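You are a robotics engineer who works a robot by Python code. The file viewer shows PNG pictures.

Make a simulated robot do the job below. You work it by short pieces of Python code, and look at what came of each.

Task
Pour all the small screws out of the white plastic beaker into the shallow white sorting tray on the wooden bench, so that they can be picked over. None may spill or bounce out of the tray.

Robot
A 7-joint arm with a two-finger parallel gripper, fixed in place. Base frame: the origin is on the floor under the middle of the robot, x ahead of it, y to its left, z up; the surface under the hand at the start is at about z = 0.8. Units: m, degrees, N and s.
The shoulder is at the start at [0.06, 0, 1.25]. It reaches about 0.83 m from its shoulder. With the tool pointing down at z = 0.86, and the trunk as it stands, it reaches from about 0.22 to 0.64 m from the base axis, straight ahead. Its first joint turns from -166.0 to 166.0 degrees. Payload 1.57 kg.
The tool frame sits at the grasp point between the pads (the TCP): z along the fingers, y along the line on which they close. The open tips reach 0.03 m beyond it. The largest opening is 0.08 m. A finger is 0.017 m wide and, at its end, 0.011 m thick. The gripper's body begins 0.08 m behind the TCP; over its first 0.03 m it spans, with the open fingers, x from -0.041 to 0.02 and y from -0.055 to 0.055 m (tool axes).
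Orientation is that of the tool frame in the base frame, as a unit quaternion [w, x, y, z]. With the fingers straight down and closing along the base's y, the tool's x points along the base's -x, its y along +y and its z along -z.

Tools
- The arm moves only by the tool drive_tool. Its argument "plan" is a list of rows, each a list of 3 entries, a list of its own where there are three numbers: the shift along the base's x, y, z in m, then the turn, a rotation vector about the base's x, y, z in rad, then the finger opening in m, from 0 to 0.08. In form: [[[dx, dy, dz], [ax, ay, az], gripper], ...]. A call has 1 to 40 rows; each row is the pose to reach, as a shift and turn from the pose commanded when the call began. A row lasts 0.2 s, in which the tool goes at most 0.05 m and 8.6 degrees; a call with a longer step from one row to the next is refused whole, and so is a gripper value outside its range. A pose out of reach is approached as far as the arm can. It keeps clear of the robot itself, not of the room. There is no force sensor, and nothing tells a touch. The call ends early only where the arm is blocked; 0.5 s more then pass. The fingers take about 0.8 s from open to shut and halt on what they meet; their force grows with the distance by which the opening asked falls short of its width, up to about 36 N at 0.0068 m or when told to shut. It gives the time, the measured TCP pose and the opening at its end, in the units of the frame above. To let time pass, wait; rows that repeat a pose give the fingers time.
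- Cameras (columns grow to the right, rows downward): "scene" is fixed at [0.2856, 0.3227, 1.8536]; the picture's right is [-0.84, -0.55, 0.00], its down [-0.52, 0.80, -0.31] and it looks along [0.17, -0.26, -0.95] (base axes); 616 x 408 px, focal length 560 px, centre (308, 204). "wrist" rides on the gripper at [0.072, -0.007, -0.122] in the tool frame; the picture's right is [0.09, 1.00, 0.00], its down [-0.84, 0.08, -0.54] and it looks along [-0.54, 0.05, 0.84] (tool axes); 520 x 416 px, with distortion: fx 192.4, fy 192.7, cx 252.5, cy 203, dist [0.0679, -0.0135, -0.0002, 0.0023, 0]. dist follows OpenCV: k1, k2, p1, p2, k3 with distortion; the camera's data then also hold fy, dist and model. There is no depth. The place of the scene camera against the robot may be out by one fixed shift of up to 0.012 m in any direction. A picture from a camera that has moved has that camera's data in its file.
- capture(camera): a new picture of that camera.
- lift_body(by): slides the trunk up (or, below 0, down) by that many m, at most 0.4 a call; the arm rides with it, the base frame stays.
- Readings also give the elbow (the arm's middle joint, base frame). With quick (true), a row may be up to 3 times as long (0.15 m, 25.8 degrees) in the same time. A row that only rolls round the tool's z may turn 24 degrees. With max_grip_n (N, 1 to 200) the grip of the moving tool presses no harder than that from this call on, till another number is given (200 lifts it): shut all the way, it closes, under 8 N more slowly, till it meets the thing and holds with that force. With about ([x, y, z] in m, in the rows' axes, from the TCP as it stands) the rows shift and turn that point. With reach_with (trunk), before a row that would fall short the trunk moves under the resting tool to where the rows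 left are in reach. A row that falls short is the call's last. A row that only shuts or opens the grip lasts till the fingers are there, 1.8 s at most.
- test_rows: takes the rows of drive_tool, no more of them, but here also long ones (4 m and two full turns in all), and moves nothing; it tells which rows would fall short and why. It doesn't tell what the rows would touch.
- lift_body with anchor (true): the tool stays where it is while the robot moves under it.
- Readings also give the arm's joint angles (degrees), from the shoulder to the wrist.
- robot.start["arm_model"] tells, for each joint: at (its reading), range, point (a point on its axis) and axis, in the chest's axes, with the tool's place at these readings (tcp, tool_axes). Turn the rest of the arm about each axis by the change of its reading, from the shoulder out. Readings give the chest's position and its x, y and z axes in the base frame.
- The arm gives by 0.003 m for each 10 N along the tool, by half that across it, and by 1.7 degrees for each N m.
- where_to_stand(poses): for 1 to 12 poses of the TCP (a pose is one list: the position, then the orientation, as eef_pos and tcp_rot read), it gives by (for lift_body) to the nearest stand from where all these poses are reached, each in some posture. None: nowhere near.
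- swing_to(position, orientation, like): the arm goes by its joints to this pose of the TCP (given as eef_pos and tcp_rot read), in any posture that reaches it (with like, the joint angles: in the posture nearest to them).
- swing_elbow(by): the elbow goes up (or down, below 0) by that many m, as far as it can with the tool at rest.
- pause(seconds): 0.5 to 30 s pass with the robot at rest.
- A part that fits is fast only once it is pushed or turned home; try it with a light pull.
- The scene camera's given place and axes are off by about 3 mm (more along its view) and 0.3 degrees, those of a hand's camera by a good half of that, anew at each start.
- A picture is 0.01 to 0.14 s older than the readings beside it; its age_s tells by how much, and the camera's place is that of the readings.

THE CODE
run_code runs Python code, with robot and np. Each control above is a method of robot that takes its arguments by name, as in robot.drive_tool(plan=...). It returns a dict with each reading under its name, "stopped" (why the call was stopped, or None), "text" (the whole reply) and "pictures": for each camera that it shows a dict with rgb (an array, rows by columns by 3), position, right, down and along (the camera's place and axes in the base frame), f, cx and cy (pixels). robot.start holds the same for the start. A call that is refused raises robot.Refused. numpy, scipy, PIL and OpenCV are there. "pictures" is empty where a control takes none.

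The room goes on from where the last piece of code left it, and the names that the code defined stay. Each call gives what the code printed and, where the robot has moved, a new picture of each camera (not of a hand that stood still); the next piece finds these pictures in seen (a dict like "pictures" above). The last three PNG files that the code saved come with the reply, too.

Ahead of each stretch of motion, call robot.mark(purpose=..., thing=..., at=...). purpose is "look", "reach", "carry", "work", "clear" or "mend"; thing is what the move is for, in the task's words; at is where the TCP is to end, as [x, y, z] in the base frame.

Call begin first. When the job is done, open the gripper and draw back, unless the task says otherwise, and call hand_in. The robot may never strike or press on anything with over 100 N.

Request:
begin()

```text
The code runs in /workdir/runs/start0.
t: 0.0
eef_pos: [0.4663, 0.0709, 1.1116]
tcp_rot: [0.0, 0.001, 1.0, 0.0]
finger_gap: 0.0798
joint angles: [37.1, 80.2, -66.3, 102.9, 85.1, -115.2, 62.6]
elbow: [0.3125, -0.156, 1.212]
trunk travel left (down, up): [-0.625, 0.365]
chest position: [-0.0001, -0.0004, 1.2512]
chest axes: [[1.0, 0.0, 0.0], [0.0, 1.0, 0.0], [0.0, 0.0, 1.0]]
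at 0 s; pictures: scene, wrist
```

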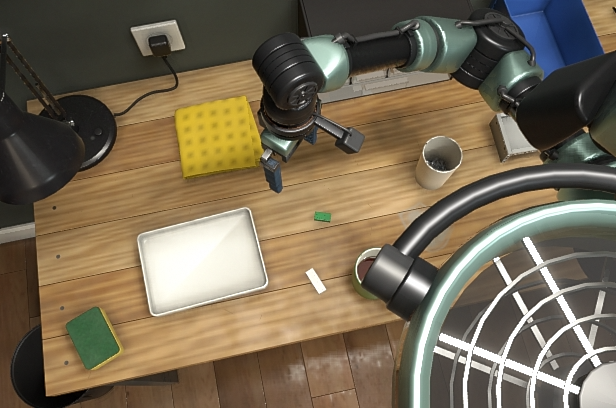

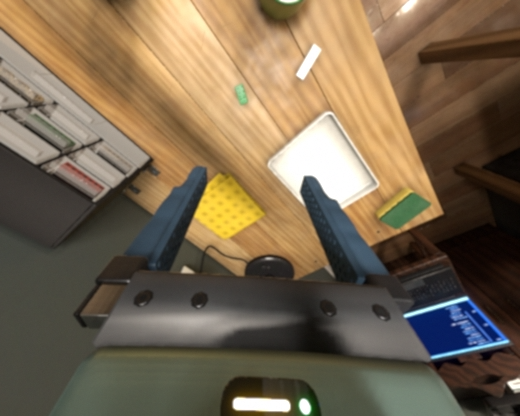

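```python
import numpy as np, cv2
from PIL import Image
s=robot.start
for k,v in s.items():
    if k!='pictures': print(k,v)
for c,p in s['pictures'].items():
    print(c,{k:v for k,v in p.items() if k!='rgb'})
im=Image.fromarray(s['pictures']['scene']['rgb'])
im.resize((1848,1224),Image.LANCZOS).save('scene.png')
im.crop((390,110,490,210)).resize((1000,1000),Image.BICUBIC).save('beaker.png')
Image.fromarray(s['pictures']['wrist']['rgb']).resize((1560,1248),Image.LANCZOS).save('wrist.png')
```

```text
stopped None
text t: 0.0
eef_pos: [0.4663, 0.0709, 1.1116]
tcp_rot: [0.0, 0.001, 1.0, 0.0]
finger_gap: 0.0798
joint angles: [37.1, 80.2, -66.3, 102.9, 85.1, -115.2, 62.6]
elbow: [0.3125, -0.156, 1.212]
trunk travel left (down, up): [-0.625, 0.365]
chest position: [-0.0001, -0.0004, 1.2512]
chest axes: [[1.0, 0.0, 0.0], [0.0, 1.0, 0.0], [0.0, 0.0, 1.0]]
t 0.0
eef_pos [0.4663, 0.0709, 1.1116]
tcp_rot [0.0, 0.001, 1.0, 0.0]
finger_gap 0.0798
joint angles [37.1, 80.2, -66.3, 102.9, 85.1, -115.2, 62.6]
elbow [0.3125, -0.156, 1.212]
trunk travel left (down, up) [-0.625, 0.365]
chest position [-0.0001, -0.0004, 1.2512]
chest axes [[1.0, 0.0, 0.0], [0.0, 1.0, 0.0], [0.0, 0.0, 1.0]]
arm_model {'at': [37.07, 80.24, -66.27, 102.87, 85.12, -115.17, 62.63], 'range': [[-164.0, 164.0], [-66.0, 124.0], [-147.0, 147.0], [2.0, 147.0], [-164.0, 164.0], [-115.0, 115.0], [-172.0, 172.0]], 'point': [[0.06, 0.0, 0.09], [0.06, 0.0, 0.0], [0.1308, -0.0535, -0.0153], [0.3142, -0.1574, -0.0389], [0.3814, -0.093, -0.0005], [0.4663, 0.071, 0.0861], [0.4662, 0.071, 0.0161]], 'axis': [[0.0, 0.0, -1.0], [-0.6028, -0.7979, 0.0], [0.7863, -0.5941, -0.1696], [-0.1187, -0.4147, 0.9022], [0.4159, 0.8043, 0.4244], [0.8883, -0.4593, 0.0], [-0.0005, -0.0008, -1.0]], 'slides': [False, False, False, False, False,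 False, False], 'tcp': [0.4662, 0.0709, -0.1389], 'tool_axes': [[-1.0, -0.0005, 0.0005], [-0.0005, 1.0, -0.0008], [-0.0005, -0.0008, -1.0]]}
scene {'position': array([0.2856, 0.3227, 1.8536]), 'right': array([-0.8382, -0.5453,  0.    ]), 'down': array([-0.5183,  0.7966, -0.3112]), 'along': array([ 0.1697, -0.2609, -0.9503]), 'f': 560.5, 'cx': 308.0, 'cy': 204.0, 'age_s': 0.072}
wrist {'position': array([0.393 , 0.0662, 1.2324]), 'right': array([-0.0926,  0.9957, -0.0011]), 'down': array([0.8364, 0.0784, 0.5425]), 'along': array([ 0.5402,  0.0493, -0.8401]), 'f': 192.4, 'cx': 252.5, 'cy': 203.0, 'fy': 192.7, 'dist': array([ 0.0679, -0.0135, -0.0002,  0.0023,  0.    ]), 'model': 'radial', 'age_s': 0.019}
at 0 s; pictures: scene.png, beaker.png, wrist.png
```

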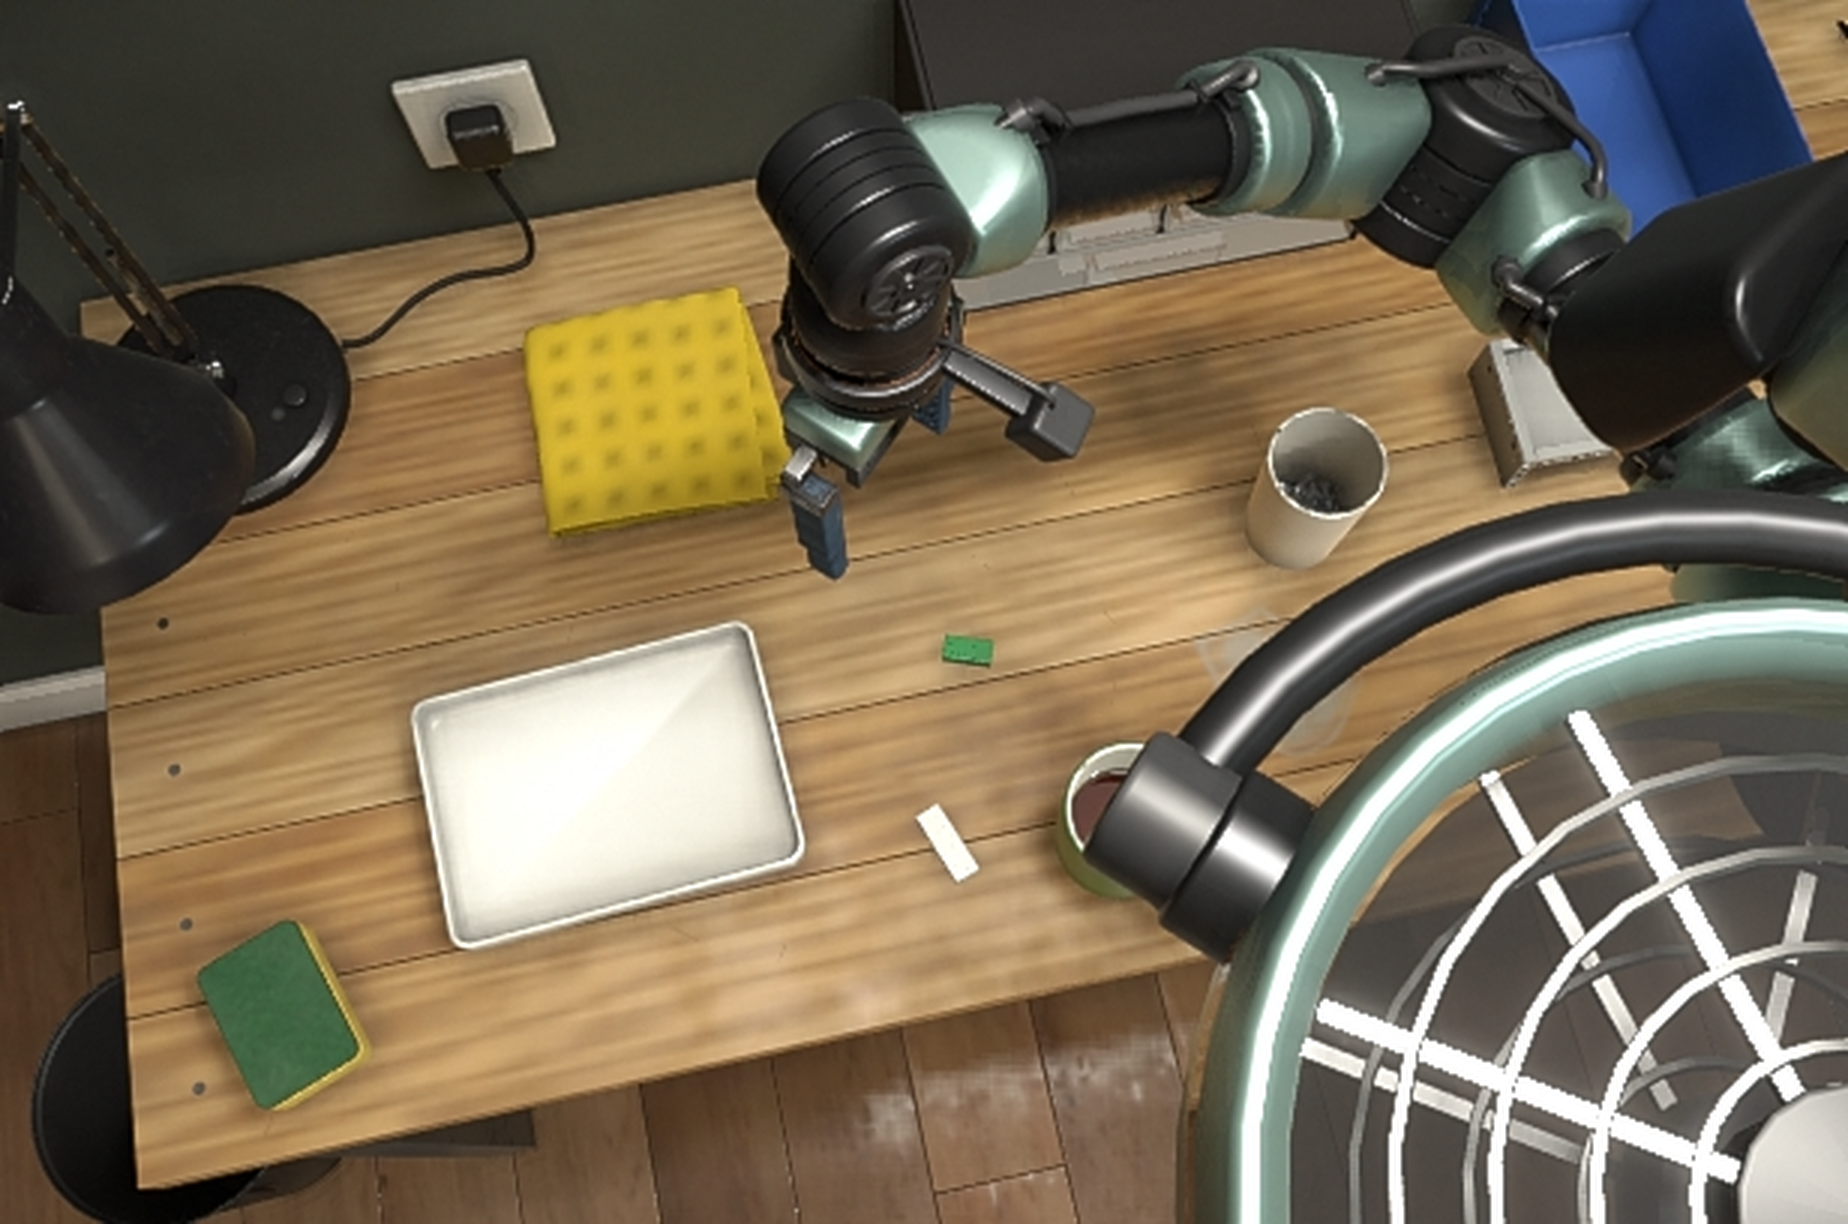

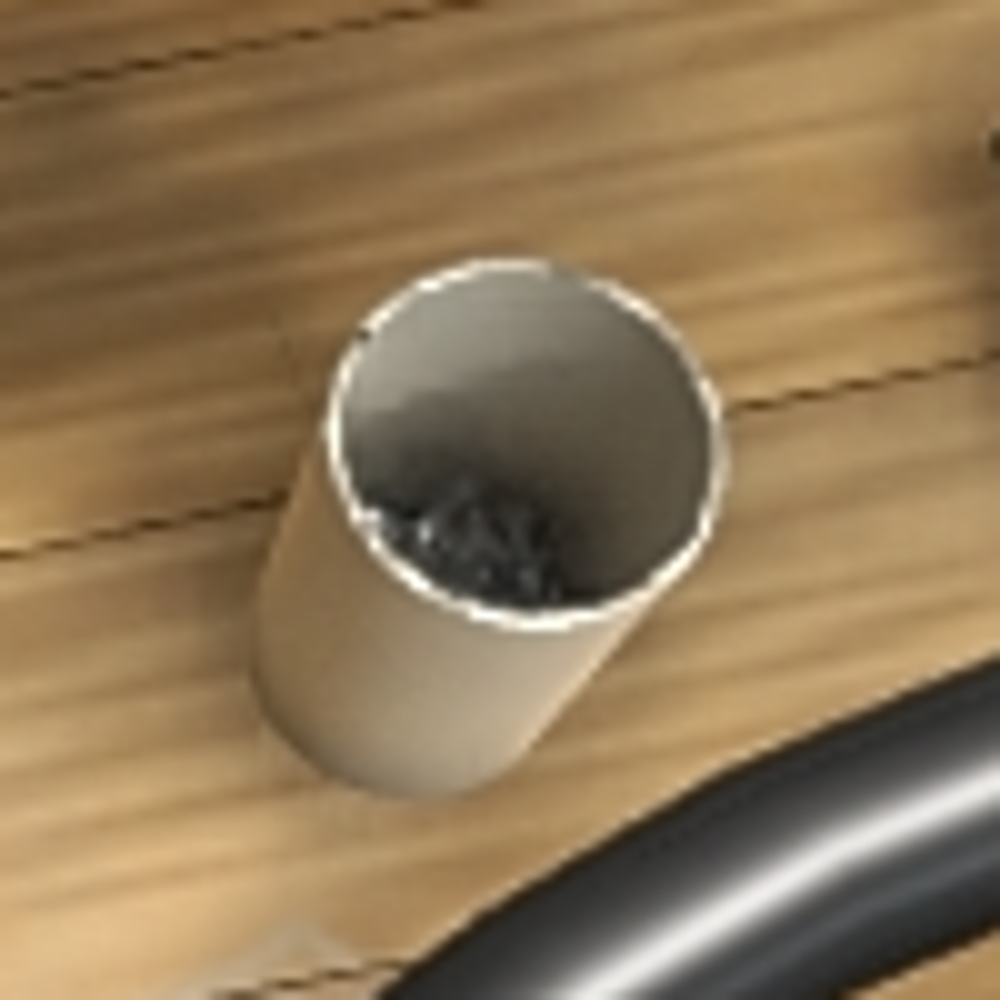

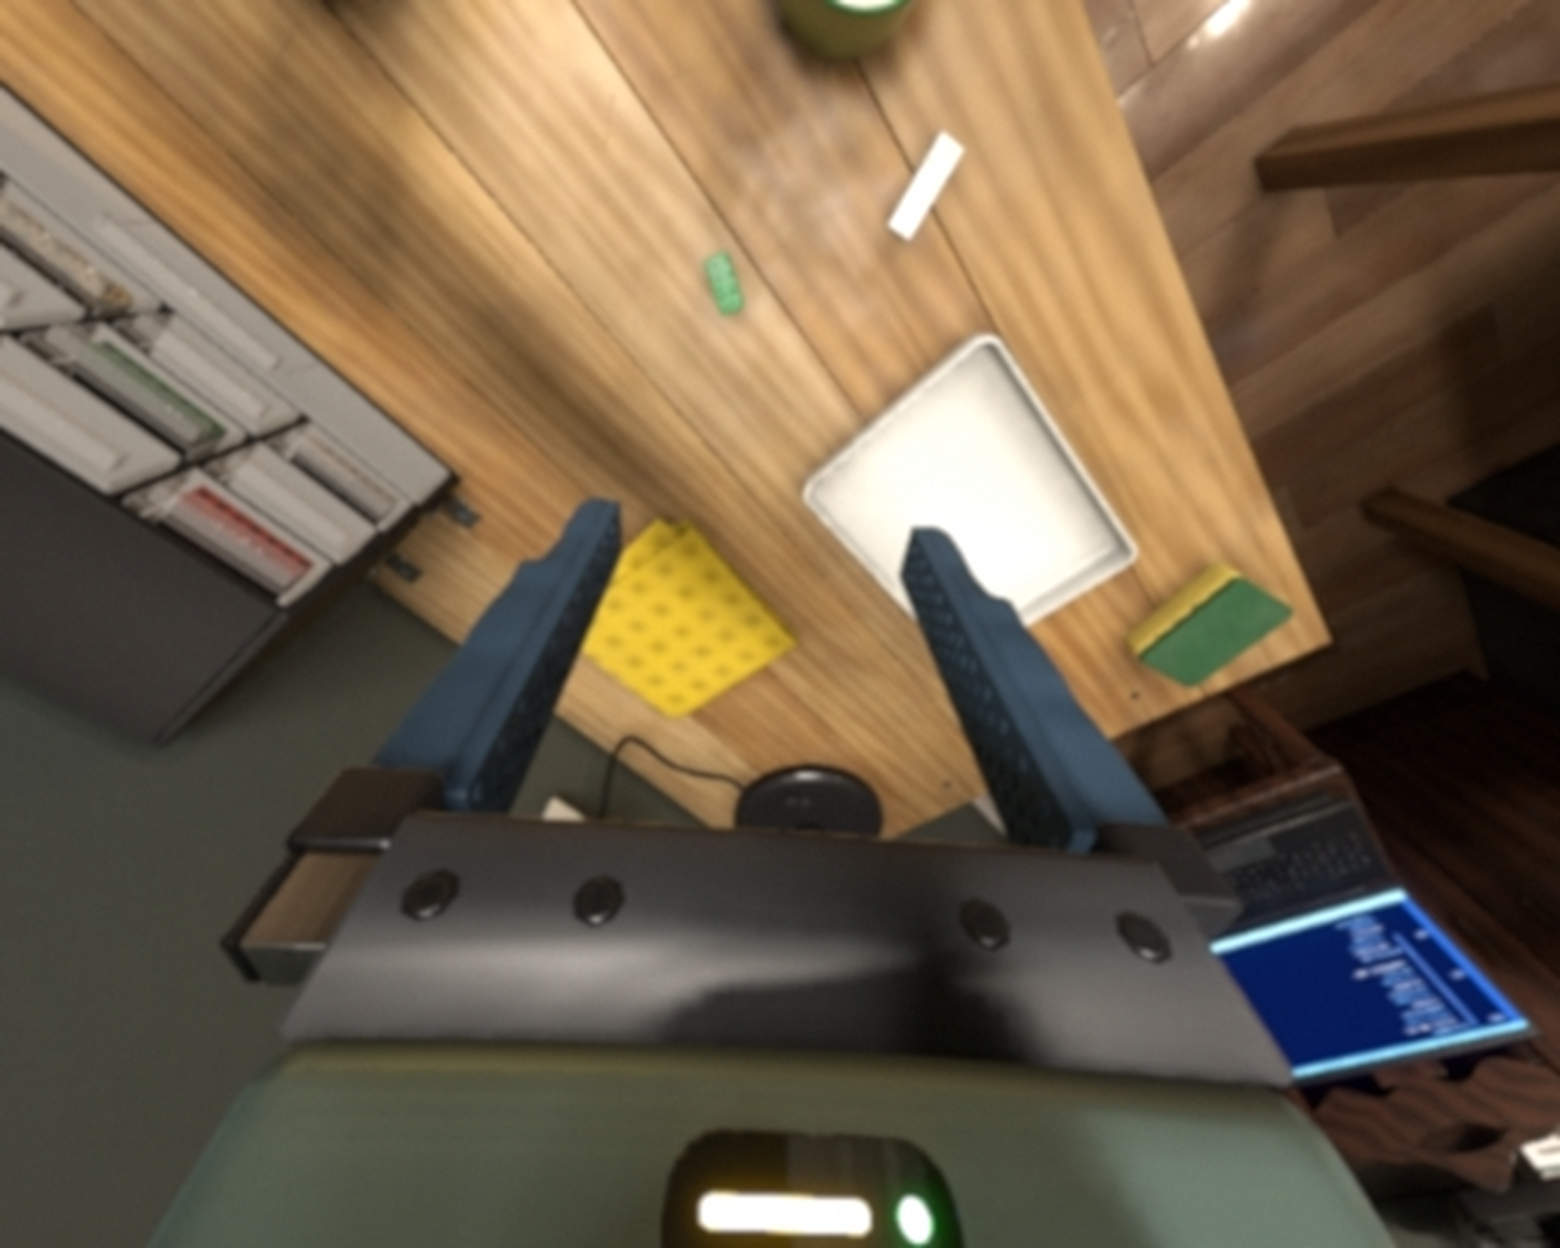

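```python
def ray(p,u,v):
    if 'dist' in p:
        K=np.array([[p['f'],0,p['cx']],[0,p['fy'],p['cy']],[0,0,1.]])
        x,y=cv2.undistortPointsIter(np.array([[[u,v]]],float),K,np.array(p['dist']),None,None,(3,100,1e-9))[0,0] if hasattr(cv2,'undistortPointsIter') else cv2.undistortPoints(np.array([[[u,v]]],float),K,np.array(p['dist']))[0,0]
    else:
        x,y=(u-p['cx'])/p['f'],(v-p['cy'])/p['f']
    d=np.array(p['along'])+x*np.array(p['right'])+y*np.array(p['down'])
    return np.array(p['position']),d/np.linalg.norm(d)
def onz(p,u,v,z):
    o,d=ray(p,u,v); return o+d*(z-o[2])/d[2]
def proj(p,X):
    X=np.atleast_2d(X)-np.array(p['position'])
    x=X@np.array(p['right']);y=X@np.array(p['down']);z=X@np.array(p['along'])
    x=x/z;y=y/z
    if 'dist' in p:
        k1,k2,p1,p2,k3=p['dist'];r2=x*x+y*y;f=1+k1*r2+k2*r2**2+k3*r2**3
        x,y=x*f+2*p1*x*y+p2*(r2+2*x*x),y*f+p1*(r2+2*y*y)+2*p2*x*y
    return np.c_[p['cx']+p['f']*x,p['cy']+p.get('fy',p['f'])*y]
def tri(*rs):
    A=sum(np.eye(3)-np.outer(d,d) for o,d in rs);b=sum((np.eye(3)-np.outer(d,d))@o for o,d in rs)
    X=np.linalg.solve(A,b);return X,[np.linalg.norm(np.cross(X-o,d)) for o,d in rs]
S0=s['pictures']['scene'];W0=s['pictures']['wrist']
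np.set_printoptions(precision=4,suppress=True)
c=lambda u,v:((u+.5)/3-.5,(v+.5)/3-.5)
prs={'lego':((968,650),(724,283)),'label c':((947,843),(926,185)),'label1':((937,804),(889,229)),'label3':((958,883),(964,147)),
'trayA':((745,624),(806,493)),'trayB':((802,857),(991,336)),'trayC':((460,946),(1136,555)),'benchcorner':((138,1189),(1332,642)),'cloth':((553,534),(795,642)),'screw':((198,1088),(1259,629)),'screw2':((186,924),(1135,695)),'screw3':((163,624),(947,785))}
for k,(a,b) in prs.items():
    X,e=tri(ray(S0,*c(*a)),ray(W0,*c(*b)));print(k,X,np.array(e))
for z in [0.8]:
    for k,a in {'beakerbase':(1298,522),'mug':(1115,845),'trayD':(413,712),'cabL':(965,310),'cabR':(1355,235),'boxL':(1508,486),'boxL2':(1470,378),'edge1':(138,1189),'edge2':(1220,960),'lampbase':(240,400),'bluebin':(1640,240)}.items():
        print(k,onz(S0,*c(*a),z))
```

```text
lego [0.4256 0.0495 0.8424] [0.0048 0.0048]
label c [0.3716 0.157  0.8304] [0.0048 0.0048]
label1 [0.3911 0.1407 0.8305] [0.0035 0.0035]
label3 [0.3537 0.1735 0.8267] [0.0041 0.0041]
trayA [0.5542 0.1131 0.8297] [0.0068 0.0068]
trayB [0.4405 0.2143 0.8338] [0.0047 0.0047]
trayC [0.5826 0.3721 0.8281] [0.0058 0.0058]
benchcorner [0.6616 0.5891 0.8038] [0.0057 0.0057]
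cloth [0.7096 0.1258 0.7975] [0.0052 0.0052]
screw [0.6641 0.5279 0.7998] [0.0126 0.0126]
screw2 [0.741  0.4568 0.8001] [0.0067 0.0067]
screw3 [0.887  0.3165 0.7967] [0.0052 0.0052]
beakerbase [ 0.2989 -0.157   0.8   ]
mug [0.2893 0.0972 0.8   ]
trayD [0.7146 0.2705 0.8   ]
cabL [ 0.5721 -0.1691  0.8   ]
cabR [ 0.3716 -0.3708  0.8   ]
boxL [ 0.1926 -0.2572  0.8   ]
boxL2 [ 0.2513 -0.3151  0.8   ]
edge1 [0.6689 0.5891 0.8   ]
edge2 [0.198  0.1231 0.8   ]
lampbase [0.9528 0.1612 0.8   ]
bluebin [ 0.1998 -0.4777  0.8   ]
at 0 s; pictures: none, as the robot has not moved
```

```python
from scipy.optimize import least_squares
from scipy.spatial.transform import Rotation as R
# scene shift fit
flat=[((947,843),(926,185),0.001),((937,804),(889,229),0.001),((958,883),(964,147),0.001),((138,1189),(1332,642),0),((186,924),(1135,695),0),((163,624),(947,785),0),((968,650),(724,283),0.01)]
def shifted(p,d,rv=(0,0,0)):
    q=dict(p);q['position']=np.array(p['position'])+d
    r=R.from_rotvec(rv)
    for k in('right','down','along'):q[k]=r.apply(p[k])
    return q
for a,b,h in flat:
    print(onz(S0,*c(*a),0.8+h),onz(W0,*c(*b),0.8+h))
# beaker
cb=lambda u,v:(390+(u+.5)/10-.5,110+(v+.5)/10-.5)
rim=[cb(*x) for x in [(328,430),(365,330),(430,277),(510,258),(620,285),(700,365),(728,455),(705,540),(650,598),(550,631),(460,613),(375,550)]]
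base=[cb(*x) for x in [(254,680),(285,737),(340,780),(420,800),(480,785)]]
def res(x,z0=0.8):
    cx,cy,h,rt,rb=x
    return [np.linalg.norm(onz(S0,*p,z0+h)[:2]-[cx,cy])-rt for p in rim]+[np.linalg.norm(onz(S0,*p,z0)[:2]-[cx,cy])-rb for p in base]
r=least_squares(res,[0.3,-0.15,0.1,0.035,0.03]);print(r.x,r.fun)
# cabinet
for k,b in {'cab bottom FL':(455,477),'cab bottom F':(0,85)}.items(): print(k,onz(W0,*c(*b),0.8))
B=onz(W0,*c(455,477),0.8)
o,d=ray(W0,*c(280,605));print('cab top',tri((o,d),(B,np.array([0,0,1.]))))
for z in (1.0,1.1,1.2,1.3): print('lamp',z,onz(S0,*c(253,460),z),onz(S0,*c(100,605),z))
print('finger tip',proj(S0,[[0.4663,0.0709+0.045,1.0816],[0.4663,0.0709-0.045,1.0816],[0.393,0.0662,1.2324]])*3+1)
print('wrist fingers',proj(W0,[[0.4663-0.0085,0.0709+0.04,1.0816],[0.4663-0.0085,0.0709-0.04,1.0816],[0.4663+0.0085,0.0709+0.04,1.0816],[0.4663+0.0085,0.0709-0.04,1.0816]])*3+1)
im.crop((240,20,380,210)).resize((980,1330),Image.BICUBIC).save('hand.png')
im.crop((470,60,616,210)).resize((1168,1200),Image.BICUBIC).save('right.png')
im.crop((125,195,285,325)).resize((1280,1040),Image.BICUBIC).save('tray.png')
```

```text
[0.3787 0.1541 0.801 ] [0.3653 0.1617 0.801 ]
[0.3976 0.1366 0.801 ] [0.3874 0.1449 0.801 ]
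[0.3593 0.1715 0.801 ] [0.3472 0.1786 0.801 ]
[0.6689 0.5891 0.8   ] [0.6576 0.5931 0.8   ]
[0.7479 0.4545 0.8   ] [0.7336 0.4575 0.8   ]
[0.8898 0.3132 0.8   ] [0.8775 0.3167 0.8   ]
[0.4348 0.0421 0.81  ] [0.4233 0.0465 0.81  ]
[ 0.3013 -0.1524  0.1071  0.0366  0.0313] [-0.0001 -0.0005 -0.      0.0003  0.0004 -0.0003 -0.     -0.0002 -0.
  0.0006  0.0001 -0.0003  0.0003 -0.     -0.0002  0.0001 -0.0003]
cab bottom FL [ 0.5724 -0.1511  0.8   ]
cab bottom F [ 0.3762 -0.3458  0.8   ]
cab top (array([ 0.5713, -0.1519,  0.9863]), [np.float64(0.0013635217282959107), np.float64(0.0013635217282958066)])
lamp 1.0 [0.7965 0.2158 1.    ] [0.8105 0.3253 1.    ]
lamp 1.1 [0.7367 0.2283 1.1   ] [0.749 0.325 1.1  ]
lamp 1.2 [0.6768 0.2409 1.2   ] [0.6875 0.3247 1.2   ]
lamp 1.3 [0.6169 0.2534 1.3   ] [0.626  0.3244 1.3   ]
finger tip [[ 845.4826  575.7074]
 [ 945.7404  433.5269]
 [1049.0869  447.0193]]
wrist fingers [[895.6598 524.4273]
 [609.9073 499.5744]
 [882.8205 576.8283]
 [612.8223 554.5546]]
at 0 s; pictures: hand.png, right.png, tray.png
```

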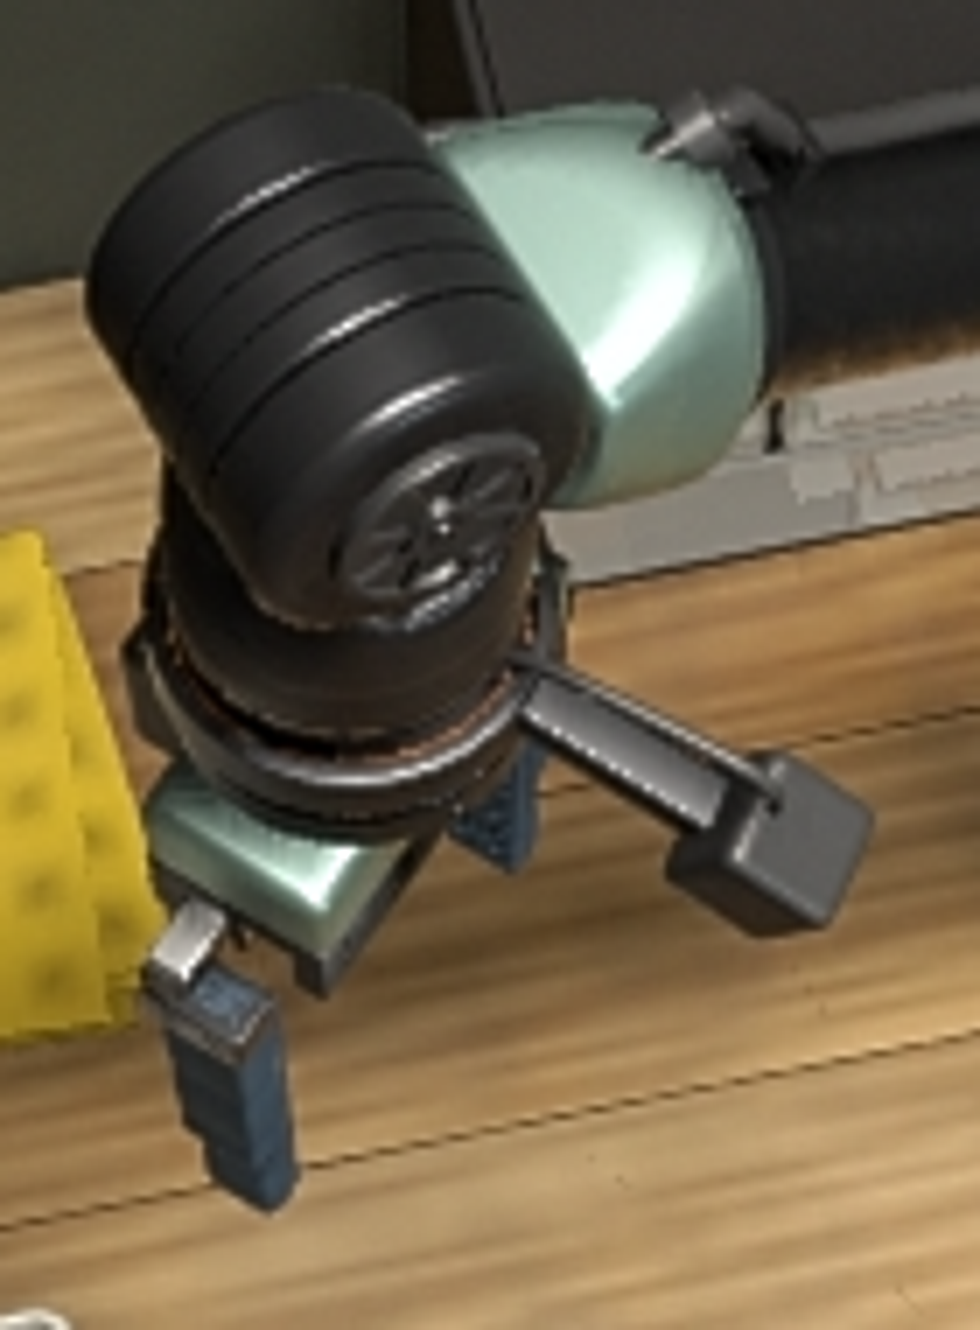

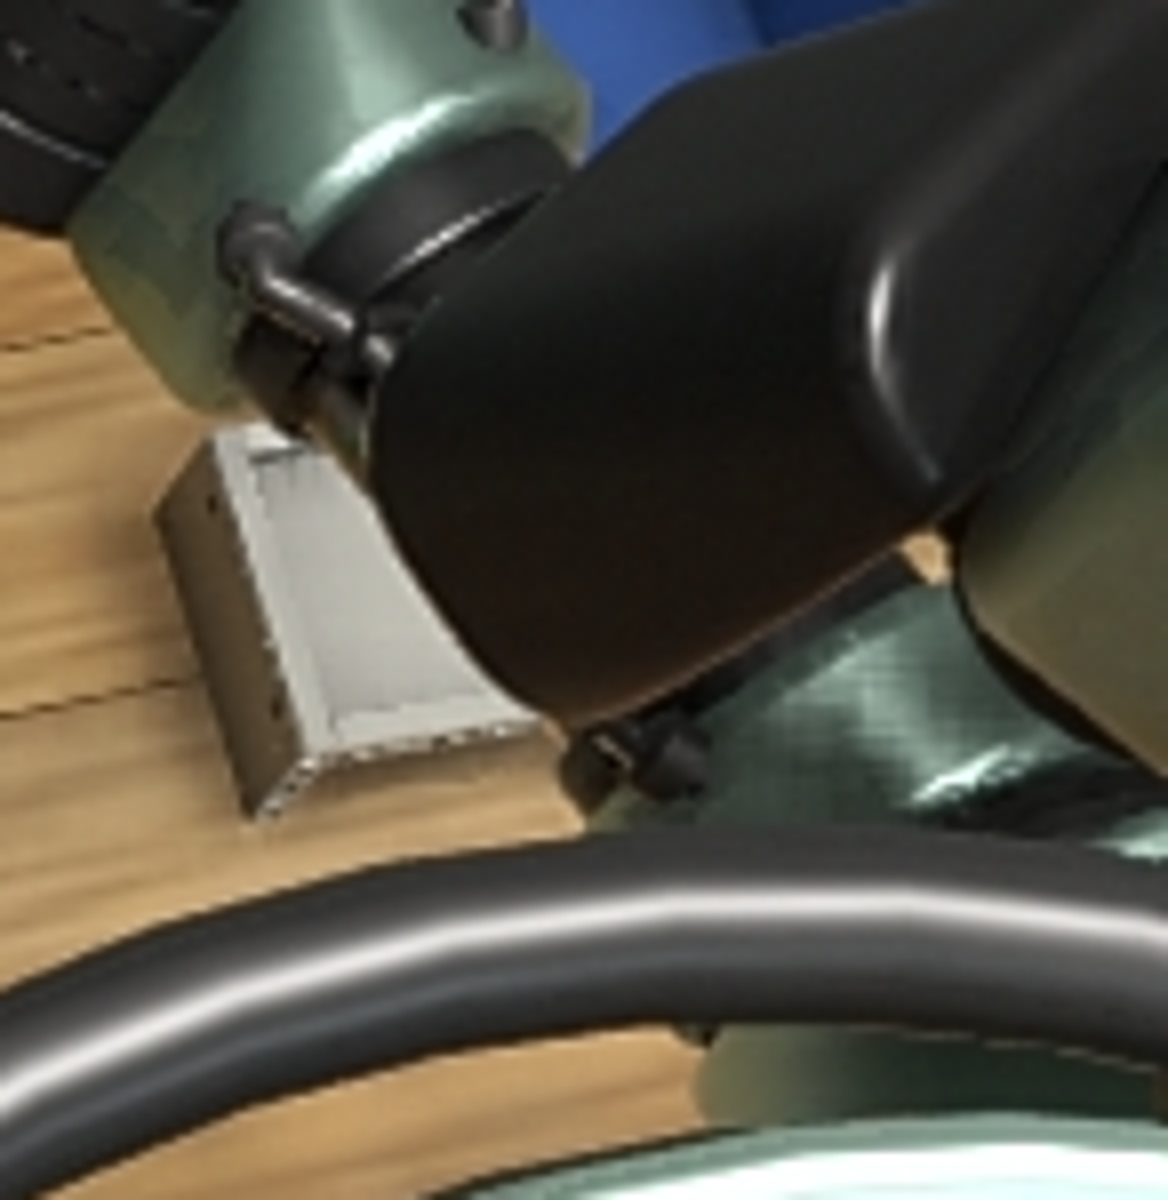

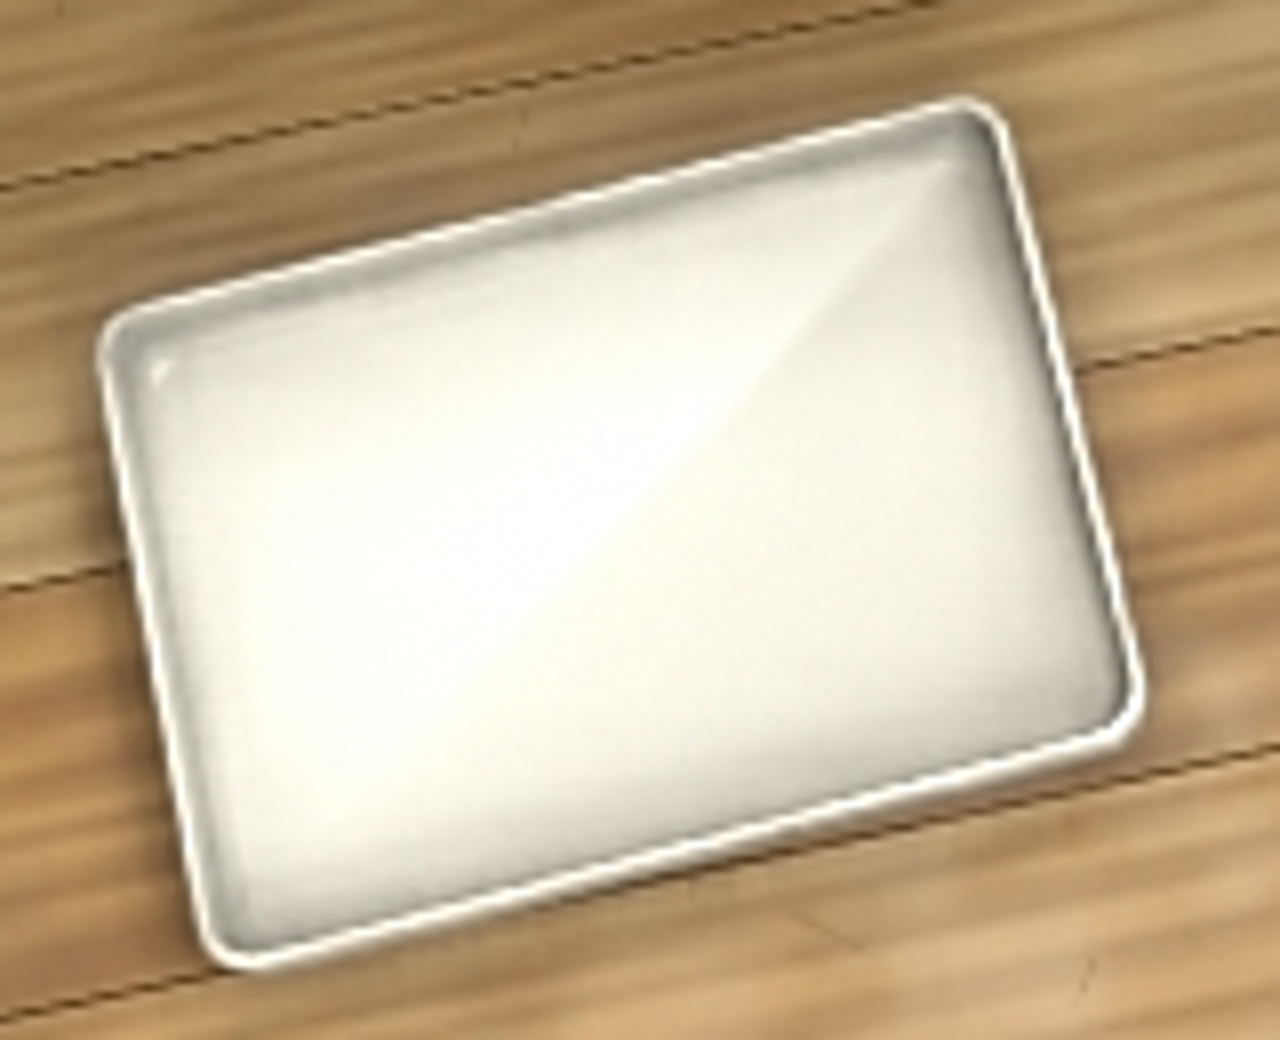

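```python
AM=s['arm_model'];q0=np.array(AM['at']);LIM=np.array(AM['range']);PT=np.array(AM['point']);AX=np.array(AM['axis']);AX/=np.linalg.norm(AX,axis=1)[:,None]
T0=np.array(AM['tcp']);R0=R.from_matrix(np.array(AM['tool_axes']).T).as_matrix()
def rod(a,t):
    K=np.array([[0,-a[2],a[1]],[a[2],0,-a[0]],[-a[1],a[0],0]]);return np.eye(3)+np.sin(t)*K+(1-np.cos(t))*K@K
def fk(q,H=1.2512,full=False):
    M=np.eye(3);t=np.array([0,0,H]);pts=[];axs=[]
    for i in range(7):
        pts.append(M@PT[i]+t);axs.append(M@AX[i])
        r=rod(AX[i],np.radians(q[i]-q0[i]));t=t+M@(PT[i]-r@PT[i]);M=M@r
    if full:return M@T0+t,M@R0,np.array(pts),np.array(axs)
    return M@T0+t,M@R0
def ik(P,M,q,H=1.2512,it=60,null=0.0):
    q=np.array(q,float);lo,hi=LIM[:,0]+1,LIM[:,1]-1
    for k in range(it):
        p,m,pts,axs=fk(q,H,True)
        e=np.r_[P-p,0.25*R.from_matrix(M@m.T).as_rotvec()]
        J=np.r_[np.cross(axs,p-pts).T,0.25*axs.T]
        x=(q-LIM.mean(1))/(np.diff(LIM,axis=1)[:,0]/2)
        w=1/(1+30*np.abs(x)**12)
        Ji=(J*w).T@np.linalg.inv((J*w)@J.T+1e-5*np.eye(6))
        dq=Ji@e
        if null and k<it-10: dq+=(np.eye(7)-Ji@J)@(-null*x**5)
        dq*=min(1,0.3/max(1e-9,np.abs(dq).max()))
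        q=np.clip(q+np.degrees(dq),lo,hi)
        if not null and np.linalg.norm(e)<1e-5:break
    p,m=fk(q,H);return q,np.linalg.norm(np.r_[P-p,0.25*R.from_matrix(M@m.T).as_rotvec()])
def toolM(az,al):
    az,al=np.radians([az,al]);z=np.array([np.cos(al)*np.cos(az),np.cos(al)*np.sin(az),-np.sin(al)])
    x=np.array([np.sin(al)*np.cos(az),np.sin(al)*np.sin(az),np.cos(al)]);return np.c_[x,np.cross(z,x),z]
def quat(M):
    x,y,z,w=R.from_matrix(M).as_quat();return [w,x,y,z]
def matq(q): return R.from_quat([q[1],q[2],q[3],q[0]]).as_matrix()
BK=np.array([0.290,-0.147,0.8]);
rng=np.random.default_rng(0)
for az in (-150,-120,-60,-30,0,30,45):
  for al in (25,):
    P=BK+[0,0,0.06];M=toolM(az,al);sols=[]
    for t in range(10):
        q,e=ik(P,M,q0 if t==0 else rng.uniform(LIM[:,0],LIM[:,1])*0.7,null=0.3)
        if e<1e-3 and not any(np.abs(q-x).max()<30 for x in sols): sols.append(q)
    print(az,al,robot.where_to_stand(poses=[list(P)+quat(M)])['text'][:150].replace('\n',' '))
    for q in sols:
        pts=fk(q,full=True)[2];print('   ',np.round(q),pts[3],pts[5])
```

```text
-150 25 by: -0.1
    [  39.   79. -136.   78.  101. -107.   10.] [ 0.2992 -0.1668  1.1745] [ 0.4666 -0.0452  0.9552]
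    [137. -50. -80.  78.  67.  98. 111.] [0.2451 0.1338 1.0543] [ 0.4666 -0.045   0.9551]
    [ 137.  -50.  -80.   78. -113.  -98.  -69.] [0.2442 0.1334 1.0533] [ 0.4666 -0.0451  0.9552]
    [-40.  59. 110.  78.  56.  89. 116.] [0.2704 0.1414 1.0879] [ 0.4666 -0.045   0.9551]
    [ -41.   56.  107.   78. -121.  -92.  -66.] [0.2626 0.1403 1.0775] [ 0.4666 -0.0451  0.9552]
-120 25 by: 0.0
    [  35.   81. -139.   96.   83. -107.   10.] [ 0.3097 -0.1534  1.1803] [0.392  0.0295 0.9552]
    [ -77.   38.  108.   96. -101.  -87.  -85.] [0.1288 0.1664 1.0094] [0.3919 0.0295 0.9552]
    [-74.  44. 111.  96.  73.  81.  96.] [0.1426 0.1833 1.0265] [0.392  0.0296 0.9551]
-60 25 by: 0.0
    [ 86. -64. -27. 127.  21.  -3. 132.] [0.0535 0.2591 1.0971] [0.188  0.0296 0.9551]
    [ 11. -41. -11. 127. 110.  59.  79.] [-0.1091  0.0399  1.0048] [0.1881 0.0296 0.9551]
-30 25 by: 0.0
    [  62.  -53.   -5.  131. -125.   29.  -69.] [-0.0413  0.197   1.0467] [ 0.1135 -0.045   0.9552]
    [ 58. -53.  -4. 131.  53. -27. 115.] [-0.055   0.1881  1.0456] [ 0.1134 -0.045   0.9551]
    [ -1. -55.  10. 131. 129.  25.  67.] [-0.1687 -0.0082  1.0549] [ 0.1134 -0.045   0.9551]
0 25 by: 0.0
    [ 61. -37.   9. 125.  69. -70.  98.] [-0.0195  0.133   0.9926] [ 0.0861 -0.147   0.9551]
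    [  48.  -38.   15.  125. -107.   63.  -79.] [-0.0546  0.1163  0.9977] [ 0.0861 -0.147   0.9552]
30 25 by: 0.0
    [ 145.   64. -133.  111.  126.  -39.   81.] [-0.1388 -0.1687  1.0998] [ 0.1134 -0.2489  0.9551]
    [ -4. -35.  52. 111. -88.  73. -85.] [-0.0961 -0.0359  0.9957] [ 0.1135 -0.2489  0.9552]
    [ -1. -33.  51. 111.  90. -76.  95.] [-0.087  -0.0262  0.9893] [ 0.1134 -0.2489  0.9551]
45 25 by: 0.0
    [ 138.   58. -124.  102.  122.  -58.   80.] [-0.1069 -0.1825  1.0787] [ 0.1458 -0.2912  0.9551]
    [-26. -37.  65. 102.  98. -81.  89.] [-0.0807 -0.0979  1.0031] [ 0.1458 -0.2912  0.9551]
at 0 s; pictures: scene, wrist
```

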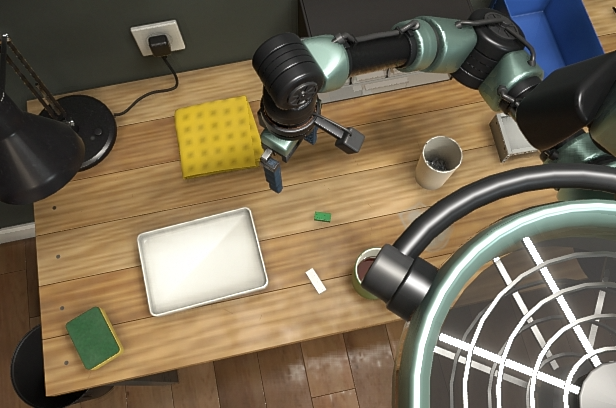

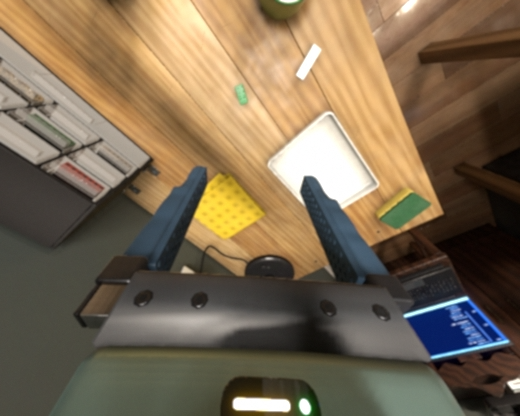

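```python
from scipy.spatial.transform import Slerp
TR=np.array([0.567,0.243,0.8]);BH=0.107;RT=0.0363;RB=0.031
def Rz(d):return rod(np.array([0,0,1.]),np.radians(d))
def hv(az):return np.array([np.cos(np.radians(az)),np.sin(np.radians(az)),0])
def pourpose(lip,paz,th,al,phi,gh):
    # upright beaker, tool azimuth paz+phi ; tilt th toward paz
    p=hv(paz);T=rod(np.cross([0,0,1.],p),np.radians(th))
    M=T@toolM(paz+phi,al);P=lip+T@(-RT*p-np.array([0,0,BH-gh]))
    return P,M,T
def box(x,y,z):return np.array([[a,b,c_] for a in x for b in y for c_ in z])
parts={'fing':np.r_[box((-.0085,.0085),(.033,.045),(0.03,0.0)),box((-.0085,.0085),(-.033,-.045),(0.03,0.0)),box((-.01,.01),(-.052,.052),(-0.02,-0.08))],
'body':box((-.041,.022),(-.06,.06),(-.08,-.15)),'cam':box((.055,.095),(-.025,.012),(-.11,-.15))}
for al,azg in((15,-120),(20,-120),(20,-112),(25,-115)):
    M=toolM(azg,al);P=BK+[0,0,0.06]
    q,e=ik(P,M,[35,81,-135,96,83,-107,10],null=0.3);print('grasp',al,azg,np.round(q),round(e,4))
    q,e=ik(P-0.09*M[:,2],M,q,null=0.3);print('  pre',np.round(q),round(e,4))
for al,phi,paz in ((20,35,-100),(20,35,-80),(20,25,-80),(20,45,-100)):
    print(al,phi,paz);q=np.array([20,80,-135,96,83,-80,10.])
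    for th,lz in((30,.12),(50,.09),(70,.055),(90,.025),(105,.015),(120,.015),(135,.02)):
        P,M,T=pourpose(TR+[0,0,lz],paz,th,al,phi,0.06)
        q,e=ik(P,M,q,null=0.1);pts=fk(q,full=True)[2]
        print('  ',th,np.round(q),round(e,4),'el',np.round(pts[3],2),'wr',np.round(pts[5],2),{k:round(((v@M.T+P)[:,2].min()-0.8),3) for k,v in parts.items()})
```

```text
grasp 15 -120 [  28.   77. -143.   87.   87. -111.    9.] 0.0
  pre [  12.   81. -142.   78.  101. -112.    6.] 0.0
grasp 20 -120 [  32.   79. -141.   92.   85. -109.   10.] 0.0
  pre [  16.   84. -140.   84.   99. -109.    8.] 0.0
grasp 20 -112 [  31.   79. -143.   97.   80. -110.   10.] 0.0
  pre [  15.   85. -140.   92.   95. -109.   11.] 0.0
grasp 25 -115 [  35.   81. -140.   99.   79. -108.   10.] 0.0
  pre [  20.   87. -137.   95.   95. -107.   11.] 0.0
20 35 -100
   30 [ -44.   72. -104.    3.   55.  -83.  -46.] 0.0251 el [0.24 0.22 1.15] wr [0.46 0.41 1.06] {'fing': np.float64(0.058), 'body': np.float64(0.107), 'cam': np.float64(0.206)}
   50 [-163.   82.  -62.    3.  115. -104. -171.] 1.225 el [-0.23  0.06  1.22] wr [-0.51  0.16  1.17] {'fing': np.float64(0.04), 'body': np.float64(0.11), 'cam': np.float64(0.193)}
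   70 [-163.   61.  -89.    3.  100. -114. -171.] 1.0232 el [-0.2   0.05  1.11] wr [-0.45  0.14  0.96] {'fing': np.float64(0.023), 'body': np.float64(0.106), 'cam': np.float64(0.162)}
   90 [-163.   49.  -82.    3.  113. -114. -171.] 0.9828 el [-0.17  0.04  1.06] wr [-0.38  0.12  0.86] {'fing': np.float64(0.01), 'body': np.float64(0.082), 'cam': np.float64(0.112)}
   105 [-163.   44.  -82.    3.  117. -114. -171.] 0.9537 el [-0.15  0.03  1.04] wr [-0.34  0.11  0.82] {'fing': np.float64(0.013), 'body': np.float64(0.07), 'cam': np.float64(0.079)}
   120 [-163.   40.  -82.    3.  122. -114. -171.] 0.9388 el [-0.13  0.03  1.02] wr [-0.31  0.1   0.79] {'fing': np.float64(0.027), 'body': np.float64(0.064), 'cam': np.float64(0.051)}
   135 [-163.   36.  -83.    3.  128. -114. -171.] 0.9312 el [-0.12  0.02  1.01] wr [-0.29  0.09  0.77] {'fing': np.float64(0.044), 'body': np.float64(0.06), 'cam': np.float64(0.025)}
20 35 -80
   30 [ -19.   73. -103.   53.   40.  -89.  -40.] 0.0 el [0.32 0.12 1.16] wr [0.42 0.39 1.05] {'fing': np.float64(0.058), 'body': np.float64(0.107), 'cam': np.float64(0.206)}
   50 [ -5.  68. -94.  69.  34. -81. -35.] 0.0 el [0.33 0.05 1.14] wr [0.43 0.33 1.07] {'fing': np.float64(0.04), 'body': np.float64(0.11), 'cam': np.float64(0.193)}
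   70 [  9.  58. -86.  79.  29. -69. -36.] 0.0 el [ 0.32 -0.01  1.09] wr [0.44 0.26 1.06] {'fing': np.float64(0.023), 'body': np.float64(0.106), 'cam': np.float64(0.162)}
   90 [ 21.  46. -81.  83.  33. -54. -45.] 0.0 el [ 0.27 -0.05  1.05] wr [0.45 0.19 1.03] {'fing': np.float64(0.01), 'body': np.float64(0.082), 'cam': np.float64(0.112)}
   105 [ 29.  38. -77.  83.  46. -44. -59.] 0.0 el [ 0.24 -0.07  1.02] wr [0.46 0.14 1.01] {'fing': np.float64(0.013), 'body': np.float64(0.07), 'cam': np.float64(0.079)}
   120 [ 34.  33. -73.  80.  68. -39. -78.] 0.0 el [ 0.22 -0.07  1.01] wr [0.47 0.09 0.98] {'fing': np.float64(0.027), 'body': np.float64(0.064), 'cam': np.float64(0.051)}
   135 [  32.   27.  -60.   73.   90.  -43. -100.] 0.0 el [ 0.2  -0.06  0.99] wr [0.48 0.06 0.95] {'fing': np.float64(0.044), 'body': np.float64(0.06), 'cam': np.float64(0.025)}
20 25 -80
   30 [ -30.   73. -100.   32.   48.  -88.  -46.] 0.0 el [0.29 0.17 1.16] wr [0.45 0.41 1.06] {'fing': np.float64(0.061), 'body': np.float64(0.116), 'cam': np.float64(0.211)}
   50 [-11.  72. -93.  58.  46. -82. -37.] 0.0 el [0.33 0.08 1.15] wr [0.46 0.35 1.08] {'fing': np.float64(0.044), 'body': np.float64(0.123), 'cam': np.float64(0.2)}
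   70 [  4.  63. -86.  71.  44. -72. -37.] 0.0 el [0.33 0.01 1.12] wr [0.47 0.28 1.08] {'fing': np.float64(0.027), 'body': np.float64(0.121), 'cam': np.float64(0.171)}
   90 [ 16.  52. -79.  77.  47. -59. -47.] 0.0 el [ 0.3  -0.04  1.07] wr [0.48 0.2  1.05] {'fing': np.float64(0.014), 'body': np.float64(0.097), 'cam': np.float64(0.12)}
   105 [ 23.  44. -73.  77.  58. -51. -61.] 0.0 el [ 0.27 -0.06  1.04] wr [0.49 0.14 1.03] {'fing': np.float64(0.017), 'body': np.float64(0.085), 'cam': np.float64(0.087)}
   120 [ 27.  38. -66.  73.  75. -49. -80.] 0.0 el [ 0.24 -0.06  1.02] wr [0.5  0.09 1.  ] {'fing': np.float64(0.03), 'body': np.float64(0.077), 'cam': np.float64(0.058)}
   135 [ 24.  32. -53.  65.  92. -54. -98.] 0.0 el [ 0.23 -0.05  1.01] wr [0.51 0.05 0.96] {'fing': np.float64(0.047), 'body': np.float64(0.07), 'cam': np.float64(0.031)}
20 45 -100
   30 [-40.  70. -94.  13.  38. -81. -44.] 0.0 el [0.25 0.2  1.15] wr [0.45 0.41 1.04] {'fing': np.float64(0.057), 'body': np.float64(0.098), 'cam': np.float64(0.2)}
   50 [-14.  67. -91.  55.  28. -84. -24.] 0.0 el [0.32 0.1  1.13] wr [0.44 0.36 1.05] {'fing': np.float64(0.038), 'body': np.float64(0.096), 'cam': np.float64(0.184)}
   70 [  0.  57. -86.  72.  15. -75. -15.] 0.0 el [0.31 0.03 1.09] wr [0.43 0.3  1.04] {'fing': np.float64(0.02), 'body': np.float64(0.089), 'cam': np.float64(0.152)}
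   90 [ 15.  43. -82.  83.   3. -60. -12.] 0.0 el [ 0.27 -0.02  1.03] wr [0.41 0.24 1.01] {'fing': np.float64(0.007), 'body': np.float64(0.067), 'cam': np.float64(0.103)}
   105 [ 25.  31. -79.  87.  -2. -44. -15.] 0.0 el [ 0.22 -0.04  1.  ] wr [0.41 0.19 0.99] {'fing': np.float64(0.011), 'body': np.float64(0.055), 'cam': np.float64(0.07)}
   120 [ 37.  22. -80.  89.   2. -28. -21.] 0.0 el [ 0.17 -0.05  0.98] wr [0.4  0.15 0.96] {'fing': np.float64(0.024), 'body': np.float64(0.051), 'cam': np.float64(0.043)}
   135 [ 48.  20. -87.  87.  15. -11. -26.] 0.0 el [ 0.15 -0.06  0.97] wr [0.39 0.12 0.93] {'fing': np.float64(0.042), 'body': np.float64(0.049), 'cam': np.float64(0.019)}
at 0 s; pictures: none, as the robot has not moved
```

```python
cmdP=np.array(s['eef_pos']);cmdM=matq(s['tcp_rot'])
def rows(poses,P0=None,M0=None):
    P0=cmdP if P0 is None else P0;M0=cmdM if M0 is None else M0
    return [[[float(x) for x in P-P0],[float(x) for x in R.from_matrix(M@M0.T).as_rotvec()],float(g)] for P,M,g in poses]
def steps(poses):
    Ps=[cmdP]+[p[0] for p in poses];Ms=[cmdM]+[p[1] for p in poses]
    return max(np.linalg.norm(b-a) for a,b in zip(Ps,Ps[1:])),max(np.degrees(R.from_matrix(b@a.T).magnitude()) for a,b in zip(Ms,Ms[1:]))
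def go(poses,**kw):
    global cmdP,cmdM,last
    last=robot.drive_tool(plan=rows(poses),**kw)
    print(last['text'],'\nstopped:',last['stopped'])
    cmdP,cmdM=poses[-1][0].copy(),poses[-1][1].copy()
    print('err',np.array(last['eef_pos'])-cmdP,np.degrees(R.from_matrix(matq(last['tcp_rot'])@cmdM.T).as_rotvec()))
    return last
def sm(t):return t*t*(3-2*t)
def bez(cp,t):
    cp=[np.array(x,float) for x in cp]
    while len(cp)>1:cp=[a*(1-t)+b*t for a,b in zip(cp,cp[1:])]
    return cp[0]
AL=20;AZG=-120;GH=0.06
MG=toolM(AZG,AL);PRE=BK+[0,0,GH]-0.095*MG[:,2]
N=20
sl=Slerp([0,1],R.from_matrix([cmdM,MG]))
app=[]
for i in range(1,N+1):
    t=sm(i/N)
    app.append((bez([cmdP,cmdP+[-0.04,-0.04,-0.10],PRE-0.05*MG[:,2]+[0,0,0.02],PRE],t),sl(t).as_matrix(),0.08))
print(steps(app),PRE)
print(robot.test_rows(plan=rows(app))['text'])
q=q0.copy()
for P,M,g in app[1::2]:
    q,e=ik(P,M,q);pts=fk(q,full=True)[2];print(np.round(q),round(e,4),np.round(P,3),np.round(pts[3],2),np.round(pts[5],2))
```

```text
(np.float64(0.02382565821853015), np.float64(6.704577109407827)) [ 0.3346 -0.0697  0.8925]
every row is in reach
[  38.   81.  -69.  102.   87. -114.   61.] 0.0 [0.463 0.067 1.103] [ 0.31 -0.16  1.22] [0.47 0.07 1.33]
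[  38.   82.  -74.  101.   89. -114.   57.] 0.0 [0.453 0.058 1.081] [ 0.31 -0.16  1.22] [0.48 0.07 1.3 ]
[  39.   83.  -81.   99.   91. -114.   51.] 0.0 [0.437 0.043 1.05 ] [ 0.31 -0.16  1.22] [0.49 0.08 1.27]
[  38.   84.  -91.   97.   93. -114.   43.] 0.0 [0.417 0.023 1.014] [ 0.31 -0.16  1.22] [0.49 0.08 1.22]
[  36.   85. -101.   95.   95. -114.   35.] 0.0 [0.394 0.001 0.978] [ 0.32 -0.15  1.22] [0.49 0.09 1.16]
[  32.   85. -111.   92.   95. -114.   27.] 0.0 [ 0.373 -0.021  0.947] [ 0.33 -0.13  1.21] [0.48 0.1  1.1 ]
[  28.   84. -121.   89.   95. -114.   20.] 0.0 [ 0.355 -0.041  0.923] [ 0.34 -0.11  1.21] [0.47 0.11 1.05]
[  23.   83. -128.   87.   95. -114.   14.] 0.0 [ 0.343 -0.056  0.905] [ 0.34 -0.09  1.2 ] [0.46 0.11 1.01]
[  20.   82. -133.   85.   95. -114.   10.] 0.0 [ 0.337 -0.066  0.896] [ 0.34 -0.08  1.19] [0.44 0.11 0.98]
[  19.   81. -135.   84.   95. -114.    9.] 0.0 [ 0.335 -0.07   0.892] [ 0.34 -0.07  1.18] [0.44 0.11 0.97]
at 0 s; pictures: scene, wrist
```

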